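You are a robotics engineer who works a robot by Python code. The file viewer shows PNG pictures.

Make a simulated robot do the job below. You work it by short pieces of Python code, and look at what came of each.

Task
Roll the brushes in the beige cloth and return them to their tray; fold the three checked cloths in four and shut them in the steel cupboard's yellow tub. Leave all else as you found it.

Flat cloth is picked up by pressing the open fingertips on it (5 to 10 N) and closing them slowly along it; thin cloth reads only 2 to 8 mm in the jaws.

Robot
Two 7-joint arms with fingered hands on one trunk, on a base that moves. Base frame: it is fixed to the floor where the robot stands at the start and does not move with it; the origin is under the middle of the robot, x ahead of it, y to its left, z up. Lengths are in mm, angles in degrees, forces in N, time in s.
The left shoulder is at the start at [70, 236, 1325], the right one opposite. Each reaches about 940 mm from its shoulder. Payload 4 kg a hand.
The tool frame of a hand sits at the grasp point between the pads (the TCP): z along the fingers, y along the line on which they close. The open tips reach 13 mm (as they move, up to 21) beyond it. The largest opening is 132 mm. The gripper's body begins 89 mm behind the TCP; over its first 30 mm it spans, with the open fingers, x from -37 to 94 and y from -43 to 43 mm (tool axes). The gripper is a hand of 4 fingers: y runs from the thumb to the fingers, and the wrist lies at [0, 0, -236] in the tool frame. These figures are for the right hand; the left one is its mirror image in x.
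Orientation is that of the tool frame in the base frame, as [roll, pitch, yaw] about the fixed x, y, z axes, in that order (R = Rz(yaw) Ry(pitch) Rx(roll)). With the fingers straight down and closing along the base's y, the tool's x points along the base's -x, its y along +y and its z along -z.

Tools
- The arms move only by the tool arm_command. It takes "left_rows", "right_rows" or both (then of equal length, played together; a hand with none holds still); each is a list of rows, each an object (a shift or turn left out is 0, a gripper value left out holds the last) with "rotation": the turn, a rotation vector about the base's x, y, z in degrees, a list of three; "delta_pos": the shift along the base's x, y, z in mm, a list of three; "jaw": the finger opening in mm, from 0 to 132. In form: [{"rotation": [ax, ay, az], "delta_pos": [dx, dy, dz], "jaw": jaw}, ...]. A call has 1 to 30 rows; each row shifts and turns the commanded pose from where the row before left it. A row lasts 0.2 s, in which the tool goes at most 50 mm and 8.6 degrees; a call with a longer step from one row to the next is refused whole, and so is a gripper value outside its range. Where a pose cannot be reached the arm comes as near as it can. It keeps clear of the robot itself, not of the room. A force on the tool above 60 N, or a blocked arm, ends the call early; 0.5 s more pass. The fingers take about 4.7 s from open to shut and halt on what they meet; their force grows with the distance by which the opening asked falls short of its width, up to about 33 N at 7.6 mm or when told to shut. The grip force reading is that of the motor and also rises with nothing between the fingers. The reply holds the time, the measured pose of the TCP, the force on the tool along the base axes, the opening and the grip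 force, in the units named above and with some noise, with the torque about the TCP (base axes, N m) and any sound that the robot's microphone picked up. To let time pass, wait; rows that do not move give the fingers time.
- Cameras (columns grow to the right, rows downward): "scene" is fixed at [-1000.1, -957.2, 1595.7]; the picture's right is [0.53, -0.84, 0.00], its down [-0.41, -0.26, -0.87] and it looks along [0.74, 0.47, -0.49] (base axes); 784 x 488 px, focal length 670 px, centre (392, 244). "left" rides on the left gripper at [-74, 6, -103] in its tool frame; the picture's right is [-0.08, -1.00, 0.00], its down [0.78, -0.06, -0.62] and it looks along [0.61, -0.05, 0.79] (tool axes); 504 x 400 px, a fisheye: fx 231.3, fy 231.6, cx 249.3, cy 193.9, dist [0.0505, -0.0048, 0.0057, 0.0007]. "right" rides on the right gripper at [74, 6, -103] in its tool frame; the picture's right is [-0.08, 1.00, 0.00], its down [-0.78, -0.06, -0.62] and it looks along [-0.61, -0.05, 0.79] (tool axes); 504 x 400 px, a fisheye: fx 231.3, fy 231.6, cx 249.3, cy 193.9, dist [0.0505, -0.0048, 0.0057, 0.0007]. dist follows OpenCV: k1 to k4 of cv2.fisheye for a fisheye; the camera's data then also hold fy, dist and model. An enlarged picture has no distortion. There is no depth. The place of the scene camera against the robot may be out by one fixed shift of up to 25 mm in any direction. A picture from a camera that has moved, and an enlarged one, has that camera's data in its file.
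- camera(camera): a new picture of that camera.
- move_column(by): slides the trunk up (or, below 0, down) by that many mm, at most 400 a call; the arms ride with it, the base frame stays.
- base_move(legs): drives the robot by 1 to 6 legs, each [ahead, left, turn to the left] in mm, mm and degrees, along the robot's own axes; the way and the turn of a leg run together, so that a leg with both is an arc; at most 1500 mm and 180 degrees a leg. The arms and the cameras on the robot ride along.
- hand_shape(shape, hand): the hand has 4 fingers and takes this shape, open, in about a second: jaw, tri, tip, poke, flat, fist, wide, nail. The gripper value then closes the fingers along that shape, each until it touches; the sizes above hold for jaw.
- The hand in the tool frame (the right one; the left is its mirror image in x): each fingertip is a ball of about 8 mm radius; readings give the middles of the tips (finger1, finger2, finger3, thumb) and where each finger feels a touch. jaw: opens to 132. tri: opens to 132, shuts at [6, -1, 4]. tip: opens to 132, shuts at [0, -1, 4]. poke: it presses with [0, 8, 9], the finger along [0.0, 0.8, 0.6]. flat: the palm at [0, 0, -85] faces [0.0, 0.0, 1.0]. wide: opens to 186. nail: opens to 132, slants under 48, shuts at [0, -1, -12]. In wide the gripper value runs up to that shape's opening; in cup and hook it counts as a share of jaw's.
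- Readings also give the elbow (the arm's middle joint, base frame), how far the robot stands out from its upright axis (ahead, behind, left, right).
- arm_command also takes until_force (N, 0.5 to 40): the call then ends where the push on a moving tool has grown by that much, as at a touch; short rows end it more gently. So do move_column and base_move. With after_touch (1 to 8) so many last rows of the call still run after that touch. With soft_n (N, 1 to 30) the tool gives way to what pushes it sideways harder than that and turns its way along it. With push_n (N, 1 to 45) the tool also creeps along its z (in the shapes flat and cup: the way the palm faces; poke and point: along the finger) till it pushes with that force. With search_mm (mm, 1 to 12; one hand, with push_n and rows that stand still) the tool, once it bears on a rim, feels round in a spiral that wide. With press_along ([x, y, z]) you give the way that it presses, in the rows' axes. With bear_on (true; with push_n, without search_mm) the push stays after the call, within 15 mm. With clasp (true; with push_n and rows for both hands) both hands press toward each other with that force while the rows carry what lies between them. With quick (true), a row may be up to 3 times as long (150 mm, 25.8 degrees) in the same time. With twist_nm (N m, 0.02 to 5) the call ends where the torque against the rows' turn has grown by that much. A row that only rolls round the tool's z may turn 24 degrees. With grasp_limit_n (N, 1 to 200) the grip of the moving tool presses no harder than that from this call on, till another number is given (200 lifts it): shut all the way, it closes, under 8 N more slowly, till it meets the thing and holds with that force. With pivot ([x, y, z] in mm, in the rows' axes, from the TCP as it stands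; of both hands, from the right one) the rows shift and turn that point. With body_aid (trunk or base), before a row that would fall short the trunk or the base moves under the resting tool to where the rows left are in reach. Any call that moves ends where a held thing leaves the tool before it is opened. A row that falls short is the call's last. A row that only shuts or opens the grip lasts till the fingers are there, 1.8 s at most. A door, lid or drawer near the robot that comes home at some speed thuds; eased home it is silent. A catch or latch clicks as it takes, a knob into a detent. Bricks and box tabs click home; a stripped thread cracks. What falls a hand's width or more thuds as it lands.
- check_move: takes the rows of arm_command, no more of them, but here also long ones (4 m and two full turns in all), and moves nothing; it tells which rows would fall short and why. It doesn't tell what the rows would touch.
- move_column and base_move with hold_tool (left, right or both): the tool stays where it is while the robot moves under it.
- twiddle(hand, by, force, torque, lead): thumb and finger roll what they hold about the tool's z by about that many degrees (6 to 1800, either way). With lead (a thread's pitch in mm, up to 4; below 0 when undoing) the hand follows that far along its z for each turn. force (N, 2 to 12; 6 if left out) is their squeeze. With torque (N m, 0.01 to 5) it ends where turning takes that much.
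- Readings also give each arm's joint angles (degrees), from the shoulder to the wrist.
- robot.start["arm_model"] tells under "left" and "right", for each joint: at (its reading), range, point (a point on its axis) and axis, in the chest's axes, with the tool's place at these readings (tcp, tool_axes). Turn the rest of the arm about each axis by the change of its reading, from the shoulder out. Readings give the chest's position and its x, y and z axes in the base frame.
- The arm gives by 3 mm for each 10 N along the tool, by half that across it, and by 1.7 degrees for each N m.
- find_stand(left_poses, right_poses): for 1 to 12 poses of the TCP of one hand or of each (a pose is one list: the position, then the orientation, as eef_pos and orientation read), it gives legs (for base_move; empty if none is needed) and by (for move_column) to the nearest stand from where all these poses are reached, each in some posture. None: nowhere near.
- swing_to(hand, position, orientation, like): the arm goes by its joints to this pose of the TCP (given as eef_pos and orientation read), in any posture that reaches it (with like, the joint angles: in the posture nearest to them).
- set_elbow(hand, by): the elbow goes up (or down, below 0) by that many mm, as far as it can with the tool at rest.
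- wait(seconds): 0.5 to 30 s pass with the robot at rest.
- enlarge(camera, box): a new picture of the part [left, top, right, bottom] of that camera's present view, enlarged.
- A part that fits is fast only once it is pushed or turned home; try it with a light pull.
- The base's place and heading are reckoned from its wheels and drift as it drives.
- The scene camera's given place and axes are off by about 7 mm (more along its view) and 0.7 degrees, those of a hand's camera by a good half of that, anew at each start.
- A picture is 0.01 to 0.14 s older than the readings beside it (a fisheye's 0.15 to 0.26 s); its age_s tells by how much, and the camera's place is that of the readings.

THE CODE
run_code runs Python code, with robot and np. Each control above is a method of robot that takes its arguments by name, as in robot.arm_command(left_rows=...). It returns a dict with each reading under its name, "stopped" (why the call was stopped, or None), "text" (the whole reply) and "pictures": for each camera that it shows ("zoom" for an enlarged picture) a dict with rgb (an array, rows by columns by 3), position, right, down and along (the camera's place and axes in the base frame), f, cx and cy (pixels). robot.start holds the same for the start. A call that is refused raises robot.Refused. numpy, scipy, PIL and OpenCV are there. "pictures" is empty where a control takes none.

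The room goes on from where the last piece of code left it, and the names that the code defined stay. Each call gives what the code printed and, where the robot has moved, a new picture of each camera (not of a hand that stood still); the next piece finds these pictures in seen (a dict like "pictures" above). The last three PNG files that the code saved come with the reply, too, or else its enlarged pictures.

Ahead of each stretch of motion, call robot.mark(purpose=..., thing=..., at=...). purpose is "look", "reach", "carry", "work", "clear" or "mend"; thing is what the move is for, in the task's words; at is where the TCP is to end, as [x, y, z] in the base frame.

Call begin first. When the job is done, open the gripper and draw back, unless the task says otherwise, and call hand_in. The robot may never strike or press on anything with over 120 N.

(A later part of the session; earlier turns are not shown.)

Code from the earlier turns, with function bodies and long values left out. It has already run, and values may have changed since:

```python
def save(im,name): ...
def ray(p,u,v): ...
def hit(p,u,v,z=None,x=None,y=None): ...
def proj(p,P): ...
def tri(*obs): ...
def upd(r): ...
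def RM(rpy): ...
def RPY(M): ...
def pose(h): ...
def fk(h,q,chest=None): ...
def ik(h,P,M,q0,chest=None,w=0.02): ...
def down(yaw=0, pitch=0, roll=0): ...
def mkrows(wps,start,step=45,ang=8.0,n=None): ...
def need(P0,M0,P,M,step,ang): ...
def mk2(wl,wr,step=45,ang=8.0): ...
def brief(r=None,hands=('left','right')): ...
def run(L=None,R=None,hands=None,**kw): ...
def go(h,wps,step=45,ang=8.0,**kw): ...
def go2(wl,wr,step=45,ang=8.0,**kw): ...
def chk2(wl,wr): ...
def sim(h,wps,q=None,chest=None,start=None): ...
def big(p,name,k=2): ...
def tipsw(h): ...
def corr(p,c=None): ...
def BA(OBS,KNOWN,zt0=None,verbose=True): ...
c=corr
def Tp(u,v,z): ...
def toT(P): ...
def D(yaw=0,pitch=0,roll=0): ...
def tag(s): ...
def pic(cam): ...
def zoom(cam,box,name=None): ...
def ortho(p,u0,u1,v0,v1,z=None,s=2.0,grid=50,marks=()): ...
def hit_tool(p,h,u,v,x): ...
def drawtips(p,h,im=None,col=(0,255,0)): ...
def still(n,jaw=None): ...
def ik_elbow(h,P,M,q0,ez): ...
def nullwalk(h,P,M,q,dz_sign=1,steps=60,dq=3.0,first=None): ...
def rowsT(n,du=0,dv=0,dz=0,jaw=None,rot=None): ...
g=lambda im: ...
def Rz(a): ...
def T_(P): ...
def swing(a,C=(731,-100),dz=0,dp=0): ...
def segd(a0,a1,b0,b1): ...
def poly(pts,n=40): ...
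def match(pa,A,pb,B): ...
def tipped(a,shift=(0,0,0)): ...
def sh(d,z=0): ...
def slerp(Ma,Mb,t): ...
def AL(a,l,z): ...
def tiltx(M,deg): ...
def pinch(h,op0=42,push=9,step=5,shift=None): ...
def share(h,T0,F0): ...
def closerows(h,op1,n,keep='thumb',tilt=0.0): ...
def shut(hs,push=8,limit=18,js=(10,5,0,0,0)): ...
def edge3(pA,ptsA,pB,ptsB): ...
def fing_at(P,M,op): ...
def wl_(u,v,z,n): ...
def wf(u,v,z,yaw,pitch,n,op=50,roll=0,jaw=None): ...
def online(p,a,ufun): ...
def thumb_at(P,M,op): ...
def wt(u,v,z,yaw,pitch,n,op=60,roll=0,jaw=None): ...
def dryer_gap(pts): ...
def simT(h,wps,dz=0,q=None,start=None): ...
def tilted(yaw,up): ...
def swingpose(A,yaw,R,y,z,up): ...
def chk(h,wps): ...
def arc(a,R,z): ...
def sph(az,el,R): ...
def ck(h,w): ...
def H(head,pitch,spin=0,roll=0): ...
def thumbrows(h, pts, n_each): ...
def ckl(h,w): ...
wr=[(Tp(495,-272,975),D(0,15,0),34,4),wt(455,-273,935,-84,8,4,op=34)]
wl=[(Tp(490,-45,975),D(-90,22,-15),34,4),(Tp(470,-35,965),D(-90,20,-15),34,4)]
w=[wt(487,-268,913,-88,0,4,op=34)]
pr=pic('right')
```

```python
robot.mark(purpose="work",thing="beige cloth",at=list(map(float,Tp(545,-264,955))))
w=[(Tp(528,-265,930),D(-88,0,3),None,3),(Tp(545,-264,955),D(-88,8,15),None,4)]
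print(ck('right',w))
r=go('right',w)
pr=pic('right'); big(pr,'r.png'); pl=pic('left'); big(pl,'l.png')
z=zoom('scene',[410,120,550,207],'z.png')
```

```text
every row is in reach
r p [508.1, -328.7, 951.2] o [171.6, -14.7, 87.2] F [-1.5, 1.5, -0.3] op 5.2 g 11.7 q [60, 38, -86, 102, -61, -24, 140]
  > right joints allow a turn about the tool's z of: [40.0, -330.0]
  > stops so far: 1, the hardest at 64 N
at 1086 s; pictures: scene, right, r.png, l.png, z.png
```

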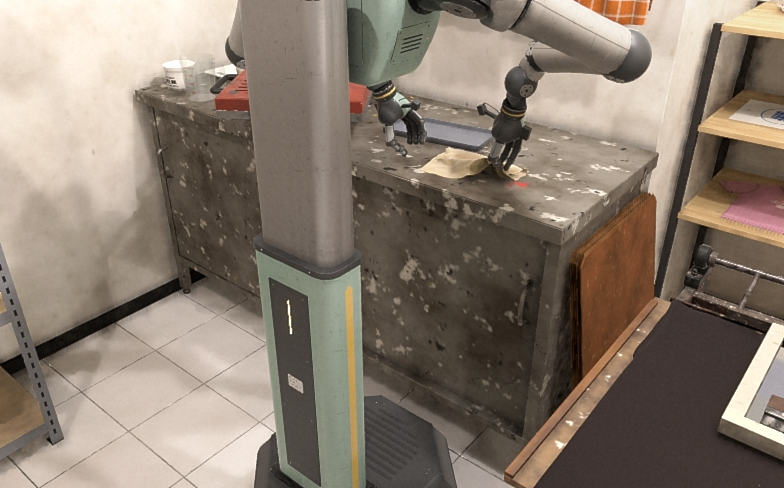

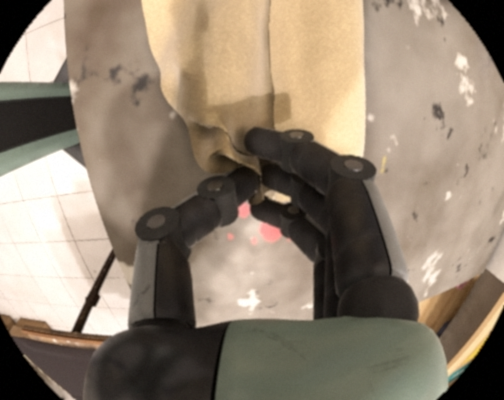

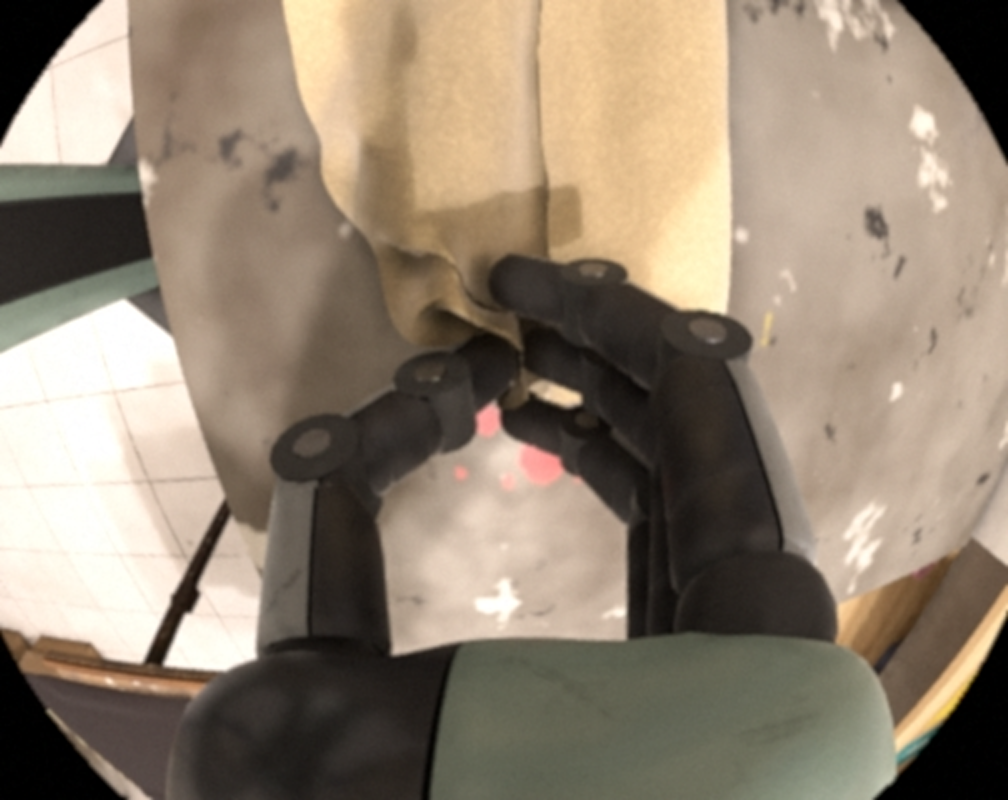

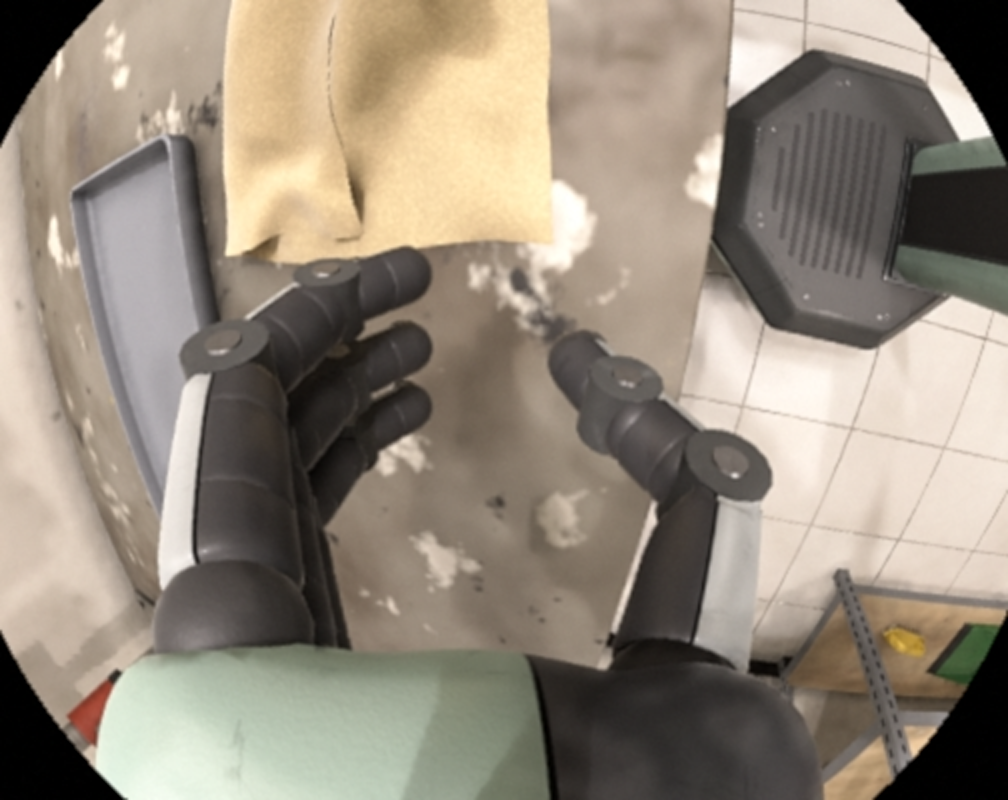

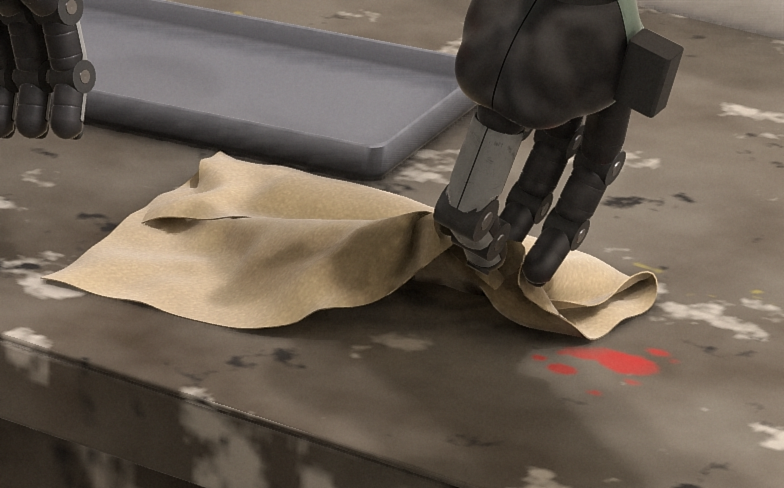

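```python
near=[(45,277),(80,293),(130,301),(180,318),(250,328),(285,325),(320,309),(360,305),(385,296),(420,267),(445,249)]
edge3(pr,[(142,0),(148,40),(160,70),(163,92),(186,122),(190,150),(205,172)],z,near)
edge3(pl,[(276,121),(275,90),(273,50),(274,10)],z,near)
print(T_(pose('right')[0]),[np.round(T_(t),1) for t in tipsw('right')], T_(np.array(pr['position'])),T_(np.array(pl['position'])))
```

```text
(142, 0) [ 478.8 -140.1  902.8] [0.3, 0.3]
(148, 40) [ 483.  -172.5  905.1] [0.1, 0.1]
(160, 70) [ 491.1 -195.8  909.4] [0.1, 0.1]
(163, 92) [ 494.4 -211.5  920.3] [0.0, 0.0]
(186, 122) [ 508.  -231.8  925.8] [0.1, 0.1]
(190, 150) [ 510.5 -246.8  939.6] [0.2, 0.2]
(205, 172) [ 518.9 -257.1  951.6] [0.1, 0.1]
(276, 121) [472.5 -67.1 904.4] [2.7, 2.7]
(275, 90) [474.4 -88.2 902.2] [0.2, 0.2]
(273, 50) [ 478.4 -118.4  903.7] [0.2, 0.2]
(274, 10) [ 480.6 -150.7  902.9] [0.2, 0.2]
[ 543.9 -265.3  951.2] [array([ 547.5, -242.7,  954.8]), array([ 555.3, -263.8,  948.2]), array([ 549.4, -286.8,  944.3]), array([ 538.4, -265.6,  949.7])] [ 530.1 -219.3 1068.7] [ 436.6  -80.2 1079.9]
at 1086 s; pictures: none, as the robot has not moved
```

```python
w=[(Tp(563,-264,966),D(-88,-32,18),None,6)]
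print(ck('right',w)); simT('right',w)
r=go('right',w)
pr=pic('right'); big(pr,'r.png'); pl=pic('left'); big(pl,'l.png')
z=zoom('scene',[410,120,550,207],'z.png')
```

```text
every row is in reach
[ 563. -264.  966.] [  74.    9. -107.   41.  -82.   37.  123.] 0.4 0.1 elbow [ 466. -436. 1346.] [650, 527]
r p [530.3, -327.6, 966.3] o [-147.2, -16.3, 75.3] F [-2.0, 2.0, -1.1] op 5.0 g 11.8 q [75, 9, -108, 41, -81, 38, 123]
  > right joints allow a turn about the tool's z of: [50.0, -340.0]
  > stops so far: 1, the hardest at 64 N
at 1088 s; pictures: scene, right, r.png, l.png, z.png
```

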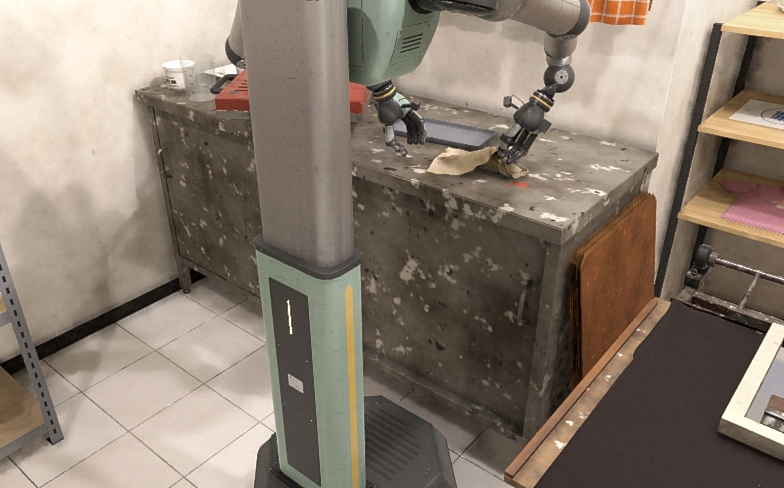

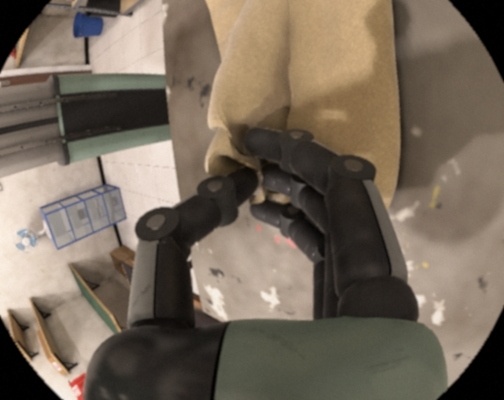

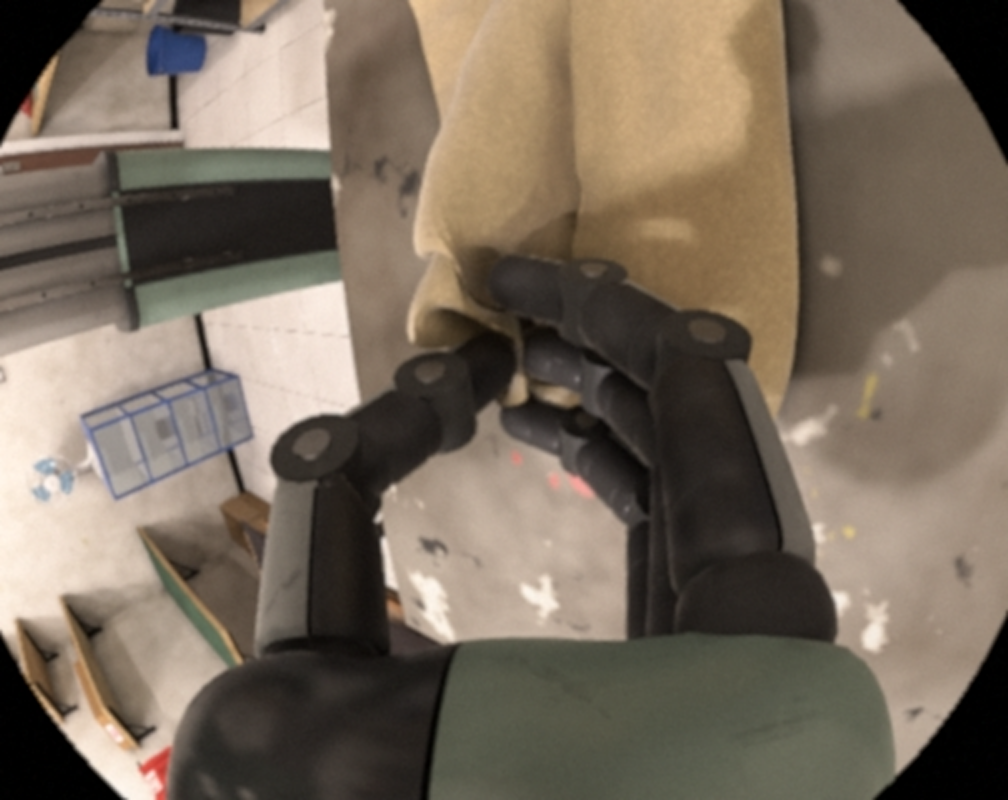

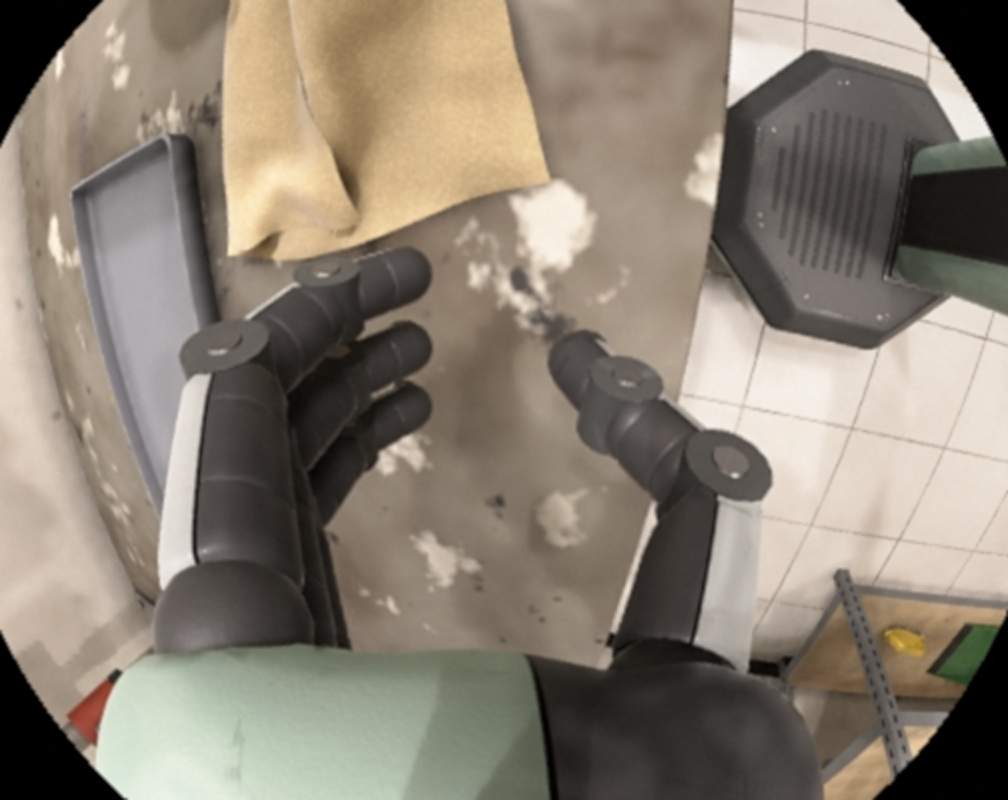

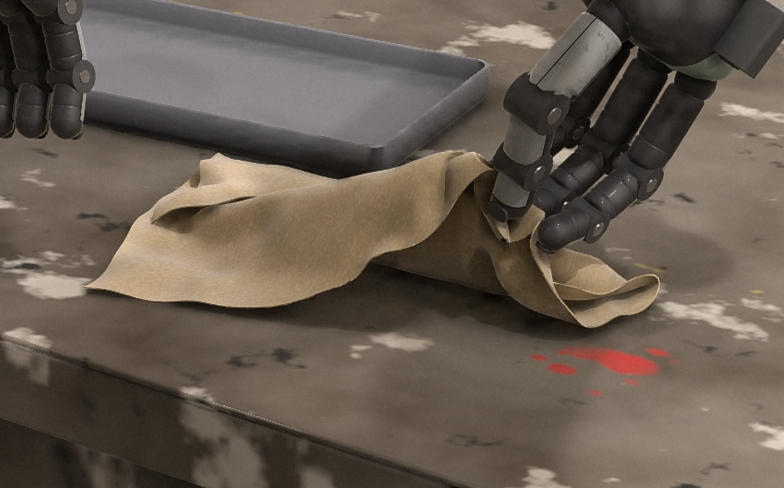

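```python
z=zoom('scene',[430,135,530,197],'z.png')
zl=zoom('left',[170,0,330,130],'zl.png')
for h in ['right','left']: print(T_(pose(h)[0]),[np.round(T_(t),1) for t in tipsw(h)])
print(T_(np.array(pr['position'])),T_(np.array(pl['position'])))
```

```text
[ 565.8 -261.5  966.3] [array([ 571.4, -239.2,  967.8]), array([ 572.7, -259.8,  956.8]), array([ 565.1, -282.6,  956.6]), array([ 560.6, -261.8,  968.7])]
[471.4 -34.4 964.7] [array([494.2, -57.7, 973.9]), array([496.9, -35.8, 968.1]), array([499. , -13.5, 963. ]), array([448.2, -35.3, 952.8])]
[ 630.9 -221.9 1066.9] [ 436.6  -80.  1079.8]
at 1088 s; pictures: z.png, zl.png
```

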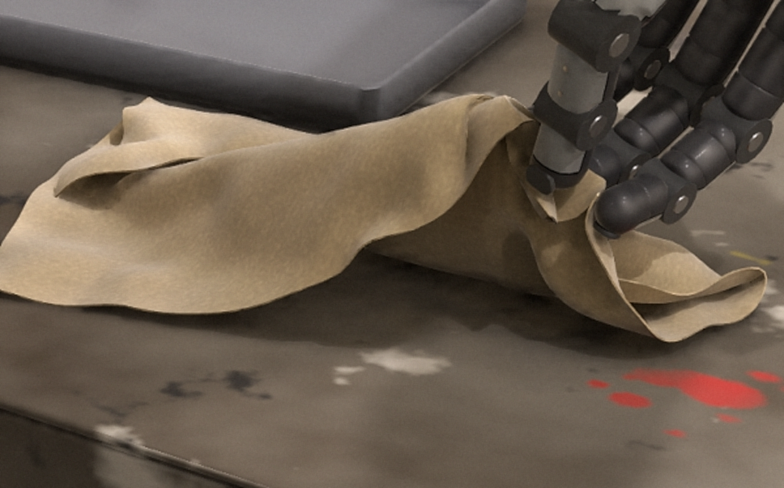

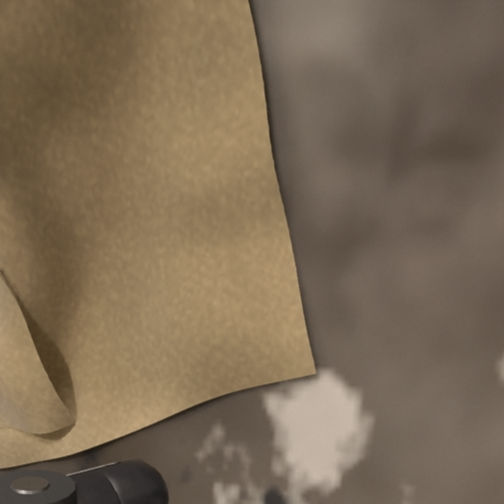

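```python
for p in [(0,291),(60,304),(120,305),(180,313),(250,308),(300,290)]:
    print(p,T_(hit(c(z),*p,z=904)))
for p in [(315,373),(295,260),(272,150),(250,0)]:
    print('L',p,T_(hit(c(zl),*p,z=904)))
print()
def ray_u(p,x,y,u):
    a=T_(hit(c(p),x,y,z=900)); b=T_(hit(c(p),x,y,z=1000)); t=(u-a[0])/(b[0]-a[0]); return np.round(a+t*(b-a),1)
for p in [(300,290),(340,272),(365,243),(430,225),(470,180),(505,133)]:
    print(p,[ray_u(z,*p,u) for u in (505,520,535)])
print('fold base',[T_(hit(c(z),*p,z=904)) for p in [(375,253),(460,277),(550,297)]])
edge3(pr,[(219,62),(210,95),(208,123),(204,163)],z,[(300,290),(340,272),(365,243),(430,225),(470,180),(505,133),(530,120)])
edge3(pr,[(245,5),(230,35),(219,62),(210,95),(208,123)],z,[(200,158),(300,137),(400,113),(470,95),(505,95),(530,120)])
```

```text
(0, 291) [ 481.3 -103.7  904. ]
(60, 304) [ 485.3 -125.9  904. ]
(120, 305) [ 497.5 -142.   904. ]
(180, 313) [ 504.8 -161.4  904. ]
(250, 308) [ 523.4 -177.2  904. ]
(300, 290) [ 547.  -181.7  904. ]
L (315, 373) [473.9 -87.4 904. ]
L (295, 260) [ 483.2 -115.1  904. ]
L (272, 150) [ 492.4 -139.4  904. ]
L (250, 0) [ 501.1 -168.9  904. ]

(300, 290) [array([ 505., -208.,  925.]), array([ 520. , -198.6,  917.4]), array([ 535. , -189.2,  910. ])]
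(340, 272) [array([ 505. , -222.9,  935.4]), array([ 520. , -213.6,  928. ]), array([ 535. , -204.4,  920.6])]
(365, 243) [array([ 505. , -231.6,  947.9]), array([ 520. , -222.5,  940.6]), array([ 535. , -213.3,  933.4])]
(430, 225) [array([ 505. , -255.4,  960.4]), array([ 520. , -246.5,  953.3]), array([ 535. , -237.6,  946.2])]
(470, 180) [array([ 505. , -268.8,  979.3]), array([ 520. , -260. ,  972.4]), array([ 535. , -251.3,  965.5])]
(505, 133) [array([ 505., -280.,  998.]), array([ 520. , -271.4,  991.3]), array([ 535. , -262.7,  984.6])]
fold base [array([ 590.5, -183.7,  904. ]), array([ 591.2, -217.5,  904. ]), array([ 595.9, -250.3,  904. ])]
(219, 62) [ 517.5 -191.2  921.6] [8.8, 8.8]
(210, 95) [ 503.9 -208.7  925.5] [0.0, 0.0]
(208, 123) [ 517.7 -230.3  945.1] [0.1, 0.1]
(204, 163) [ 533.3 -253.4  968.2] [0.0, 0.0]
(245, 5) [ 554.5 -156.6  947.4] [0.1, 0.1]
(230, 35) [ 550.2 -178.1  957.8] [0.1, 0.1]
(219, 62) [ 548.5 -195.4  966.4] [0.0, 0.0]
(210, 95) [ 548.6 -214.2  975.3] [0.1, 0.1]
(208, 123) [ 551.6 -228.5  981.6] [0.1, 0.1]
at 1088 s; pictures: none, as the robot has not moved
```

```python
robot.mark(purpose="reach",thing="beige cloth",at=list(map(float,Tp(499,-104,916))))
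w=[wt(465,-97,952,-100,6,4,op=52,roll=-4,jaw=52),wt(465,-98,913.5,-100,1.2,4,op=52,roll=0)]
print(ck('left',w)); simT('left',w)
r=go('left',w)
print([np.round(T_(t),1) for t in tipsw('left')])
pl=pic('left'); big(pl,'l.png')
z=zoom('scene',[410,120,550,207],'z.png')
```

```text
every row is in reach
[ 499.3 -102.9  960.2] [ 59.  28. -83. 104. -82. -33. 150.] 0.1 0.0 elbow [ 406.  195. 1284.] [243, 218]
[ 499.9 -104.2  918.4] [ 58.  22. -86.  93. -82. -31. 146.] 0.0 0.0 elbow [ 412.  164. 1271.] [233, 203]
l p [483.2, -165.2, 919.1] o [179.1, -0.4, 72.6] F [0.2, 0.1, 0.2] op 51.2 g 0.1 q [61, 23, -91, 94, -79, -28, 148]
  > left joints allow a turn about the tool's z of: [340.0, -20.0]
  > stops so far: 1, the hardest at 64 N
[array([ 529.1, -134.6,  914.3]), array([ 532.7, -112.4,  914.9]), array([537.5, -89.8, 915.3]), array([465.4, -99.4, 914.6])]
at 1090 s; pictures: scene, left, l.png, z.png
```

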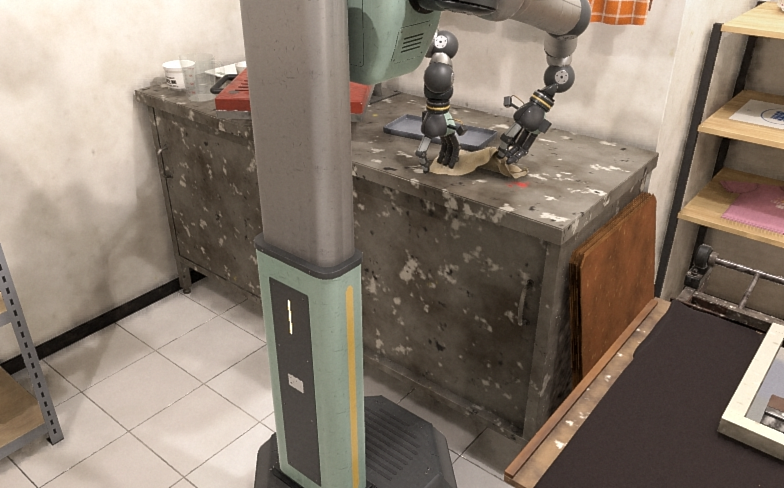

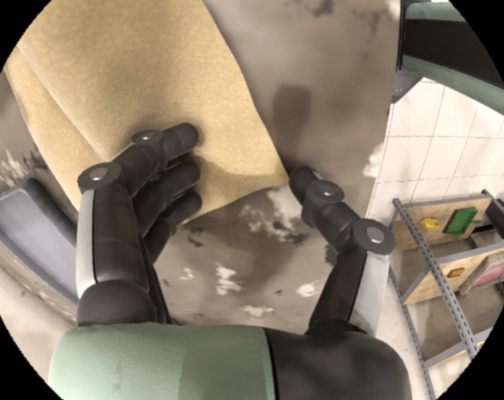

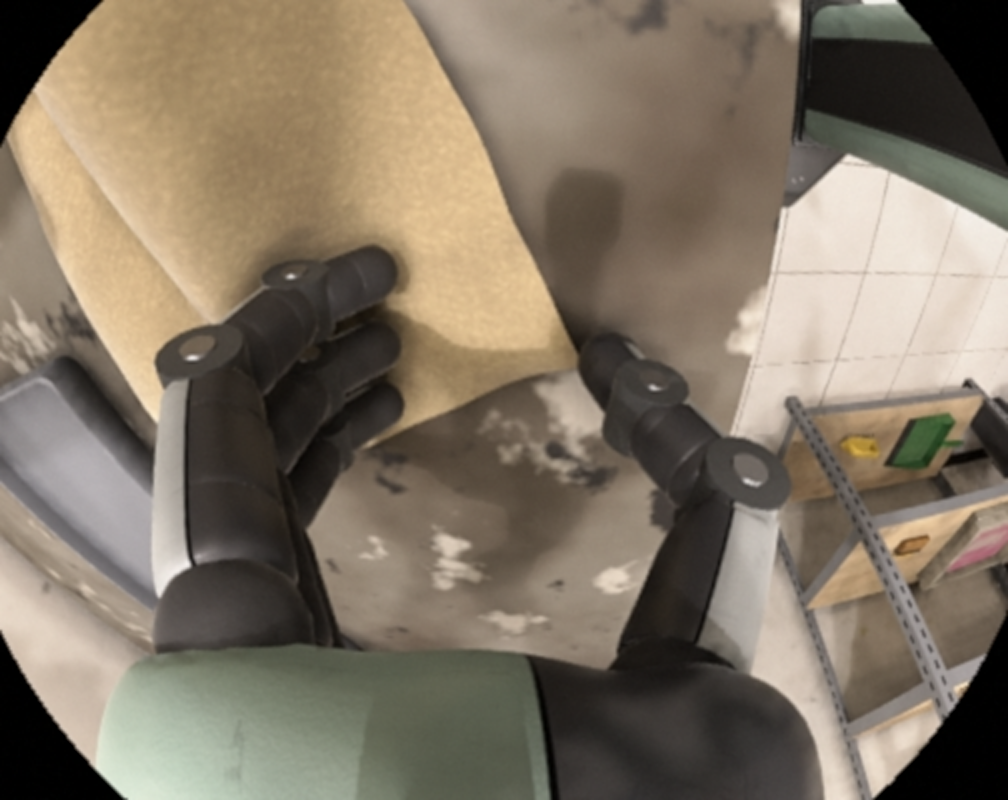

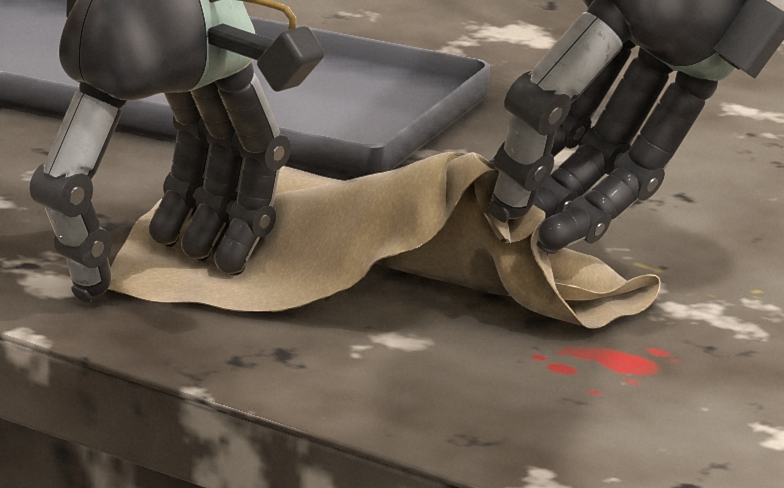

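```python
r=go('left',[wt(468,-111,912,-100,1.5,2,op=52)])
r=run(L=still(2),push_n=7)
r=run(L=closerows('left',14,9,keep='fingers',tilt=1.0),push_n=7)
print(T_(pose('left')[0]),[np.round(T_(t),1) for t in tipsw('left')])
pl=pic('left'); big(pl,'l.png')
z=zoom('scene',[410,120,550,207],'z.png')
```

```text
l p [485.6, -175.9, 917.1] o [178.2, -0.2, 73.2] F [0.6, 0.6, 2.1] op 51.5 g 0.0 q [64, 21, -95, 93, -76, -27, 149]
  > left joints allow a turn about the tool's z of: [340.0, -20.0]
  > stops so far: 1, the hardest at 64 N
l p [485.6, -176.0, 916.7] o [178.4, -0.2, 73.1] F [0.1, 1.4, 8.5] op 51.8 g 0.1 q [64, 21, -95, 93, -76, -27, 149]
  > left joints allow a turn about the tool's z of: [340.0, -20.0]
  > stops so far: 1, the hardest at 64 N
l p [503.7, -182.0, 913.8] o [177.1, -0.2, 73.3] F [-0.1, 0.2, 6.7] op 12.5 g 5.3 q [64, 20, -94, 90, -74, -27, 146]
  > left joints allow a turn about the tool's z of: [340.0, -30.0]
  > stops so far: 1, the hardest at 64 N
[ 521.9 -120.2  913.8] [array([ 528.5, -144.3,  911.2]), array([ 531.7, -122.2,  911.5]), array([536.3, -99. , 911. ]), array([ 515. , -119.5,  913.2])]
at 1094 s; pictures: scene, left, l.png, z.png
```

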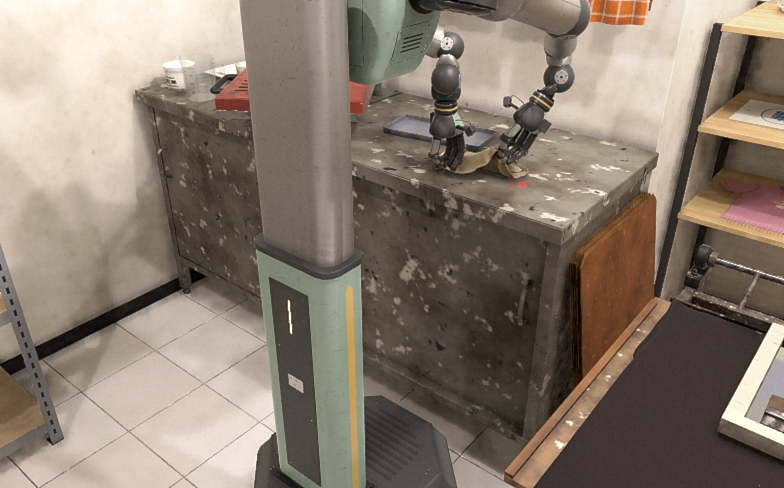

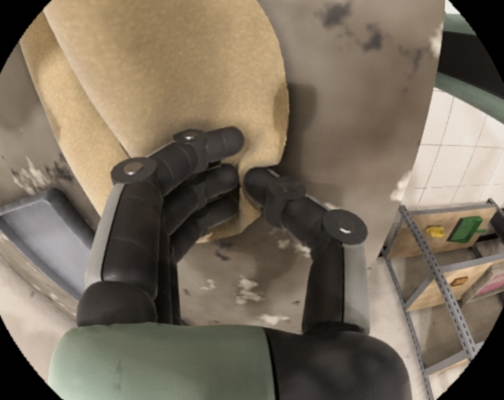

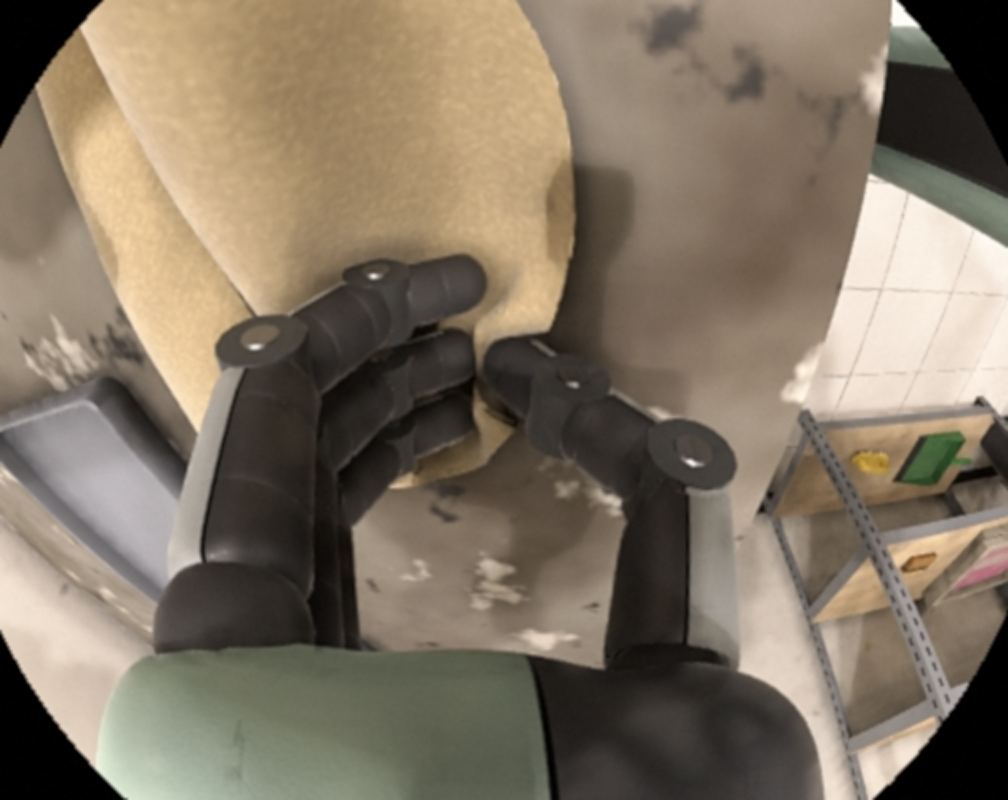

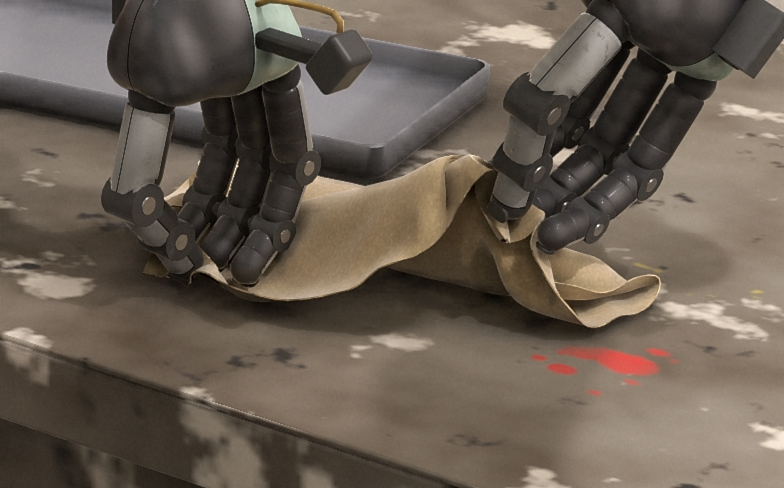

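```python
r=shut(['left'],push=7,limit=11)
print(T_(pose('left')[0]),[np.round(T_(t),1) for t in tipsw('left')])
robot.mark(purpose="work",thing="beige cloth",at=list(map(float,Tp(545,-105,965))))
P=T_(pose('left')[0])
w=[(Tp(P[0]+2,P[1]+2,930),D(-98,0,-3),None,3),(Tp(548,-105,962),D(-92,-12,-15),None,5)]
print(ck('left',w))
r=go('left',w)
pl=pic('left'); big(pl,'l.png'); pr=pic('right'); big(pr,'r.png')
z=zoom('scene',[410,120,550,207],'z.png')
```

```text
l p [503.4, -182.3, 915.1] o [177.1, -0.1, 73.3] F [0.0, 0.5, 7.6] op 4.5 g 10.8 q [64, 20, -94, 90, -74, -27, 147]
  > left joints allow a turn about the tool's z of: [340.0, -30.0]
  > stops so far: 1, the hardest at 64 N
[ 521.7 -120.5  915.1] [array([ 523.1, -143.7,  913.1]), array([ 531.3, -121.4,  911.6]), array([530.2, -98.1, 912.4]), array([ 514.4, -119.3,  913.5])]
every row is in reach
l p [531.5, -169.3, 959.4] o [-167.9, 14.8, 84.3] F [0.3, 0.0, 0.2] op 1.8 g 10.8 q [69, 26, -90, 81, -72, 1, 141]
  > left joints allow a turn about the tool's z of: [340.0, -30.0]
  > stops so far: 1, the hardest at 64 N
at 1098 s; pictures: scene, left, l.png, r.png, z.png
```

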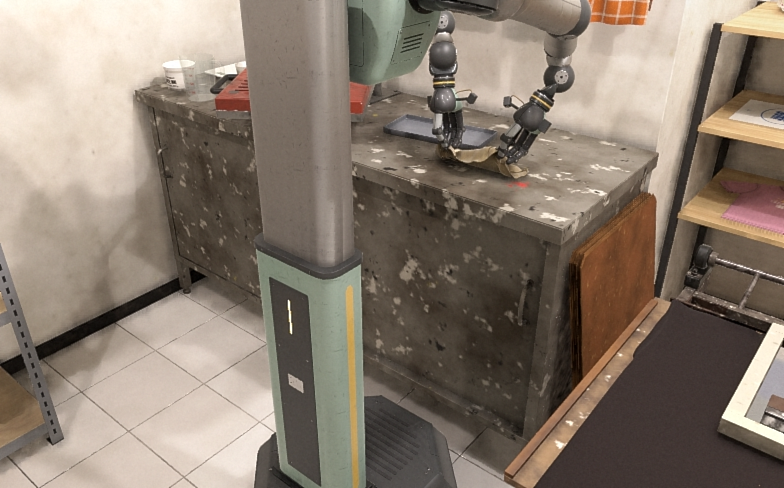

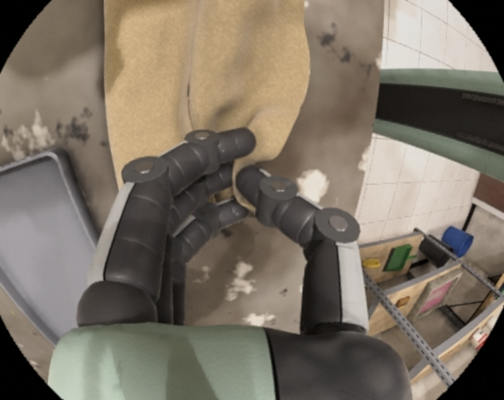

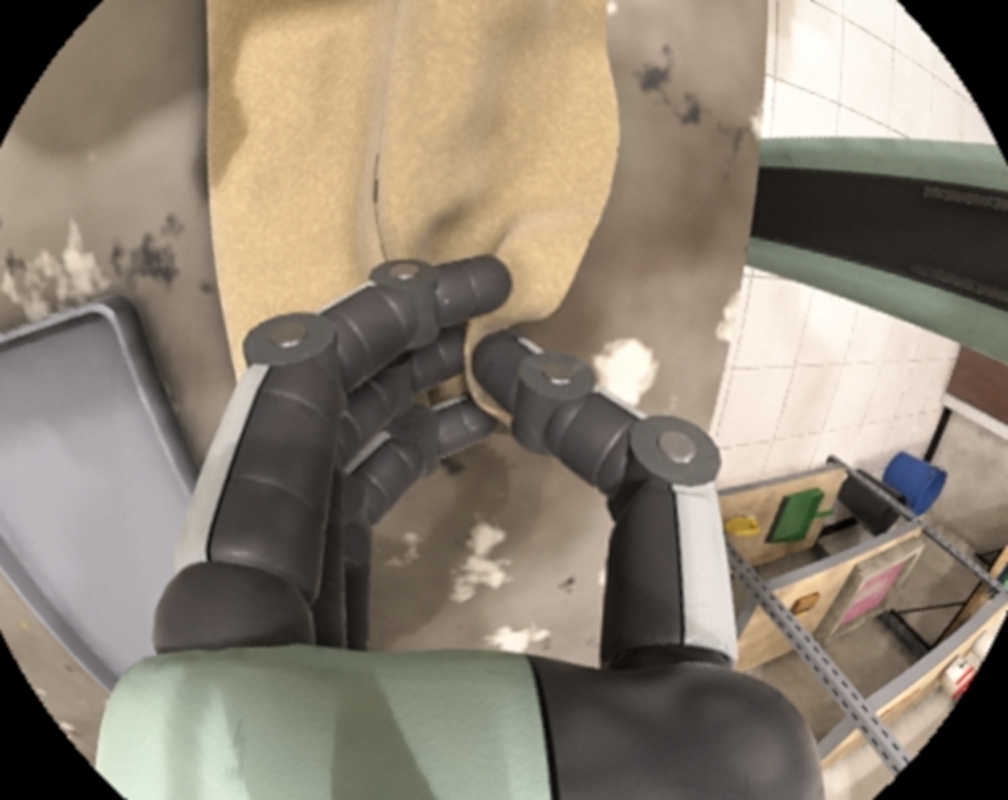

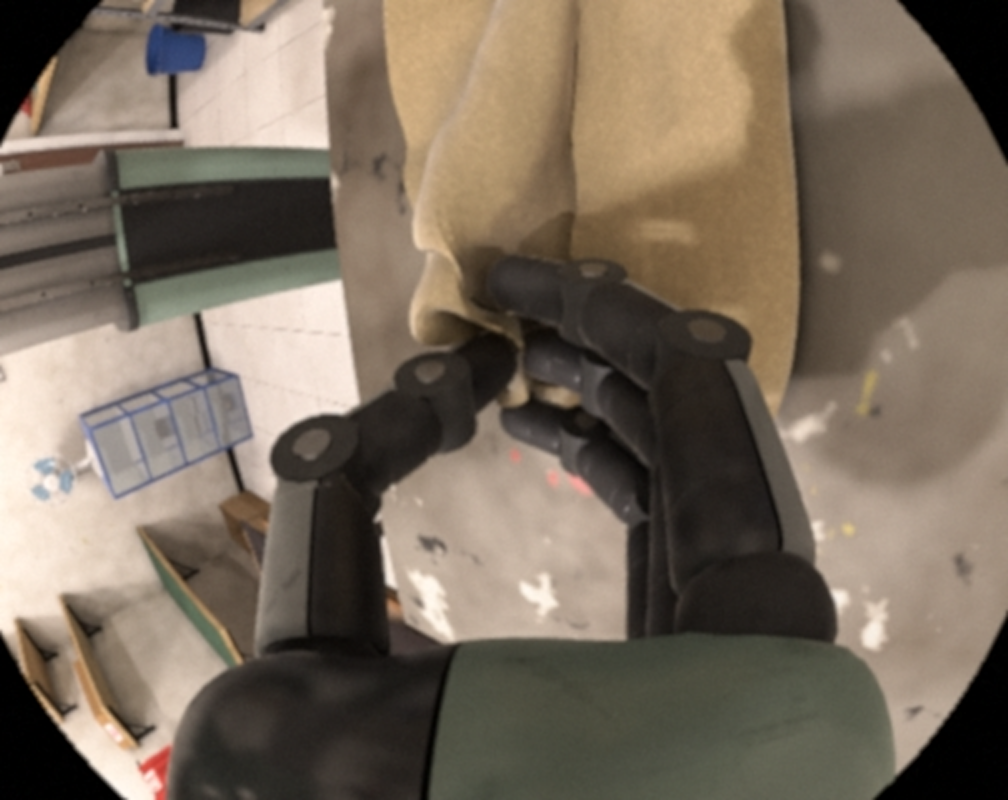

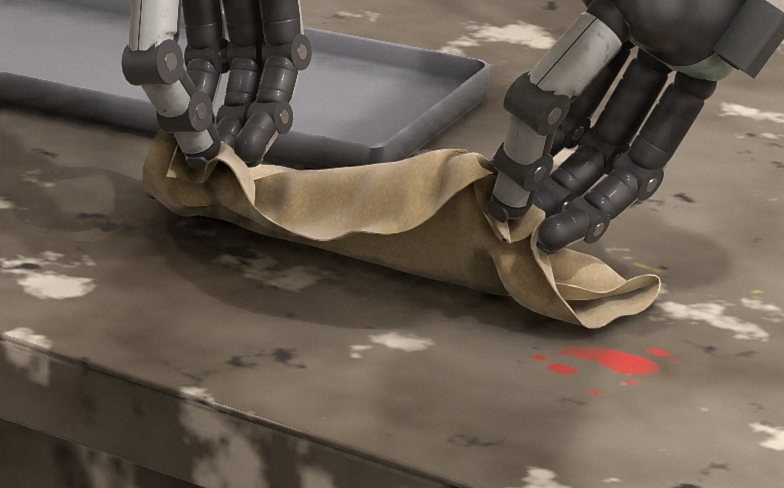

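```python
robot.mark(purpose="work",thing="beige cloth",at=list(map(float,Tp(618,-264,948))))
wl=[(Tp(585,-92,964),D(-90,-12,-15),None,4),(Tp(622,-84,949),D(-90,-12,-12),None,4)]
wr=[(Tp(592,-263,961),D(-88,-24,16),None,4),(Tp(616,-264,948),D(-88,-16,12),None,4)]
print(chk2(wl,wr)['text'][:100]); simT('left',wl); simT('right',wr)
r=go2(wl,wr)
for h in ['left','right']: print(T_(pose(h)[0]),[np.round(T_(t)) for t in tipsw(h)])
pr=pic('right'); big(pr,'r.png'); pl=pic('left'); big(pl,'l.png')
z=zoom('scene',[420,110,560,197],'z.png')
```

```text
every row is in reach
left fingertips at the last pose, as now bent (base frame): [[609.0, -182.0, 951.0], [618.0, -161.0, 942.0], [611.0, -137.0, 942.0], [603.0, -158.0, 950.0]]
right fingertips at the last pose, as now bent (base frame): [[585.0, -313.0, 949.0], [587.0, -336.0, 941.0], [578.0, -358.0, 941.0], [572.0, -335.0, 949.0]]
every row is in reach
left fingertips at the last pose, as now bent (base frame): [[609.0, -182.0, 9
[585. -92. 964.] [ 71.  24. -91.  71. -73.   5. 137.] 0.0 0.0 elbow [ 443.  168. 1338.] [296, 235]
[622. -84. 949.] [ 73.  16. -96.  55. -74.   9. 130.] 0.0 0.0 elbow [ 458.  122. 1343.] [302, 248]
[ 592. -263.  961.] [  75.   12. -105.   47.  -76.   28.  127.] 0.0 0.0 elbow [ 470. -453. 1354.] [669, 523]
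[ 616. -264.  948.] [  76.   12. -105.   52.  -71.   19.  130.] 0.0 0.0 elbow [ 470. -458. 1356.] [674, 508]
l p [607.4, -158.7, 950.3] o [-167.9, 11.9, 85.6] F [0.1, 0.3, 0.7] op 1.5 g 11.0 q [74, 17, -98, 58, -72, 11, 132]
r p [578.1, -337.0, 948.5] o [-163.9, -12.2, 81.3] F [-1.4, 2.2, -0.7] op 5.0 g 12.6 q [78, 13, -109, 56, -68, 22, 135]
  > left joints allow a turn about the tool's z of: [330.0, -50.0]
  > right joints allow a turn about the tool's z of: [50.0, -330.0]
  > stops so far: 1, the hardest at 64 N
[622.1 -84.6 950.3] [array([ 627., -108.,  951.]), array([632., -86., 941.]), array([624., -63., 942.]), array([619., -85., 950.])]
[ 614.4 -265.1  948.5] [array([ 619., -242.,  949.]), array([ 624., -264.,  941.]), array([ 617., -287.,  941.]), array([ 609., -265.,  949.])]
at 1101 s; pictures: scene, right, left, r.png, l.png, z.png
```

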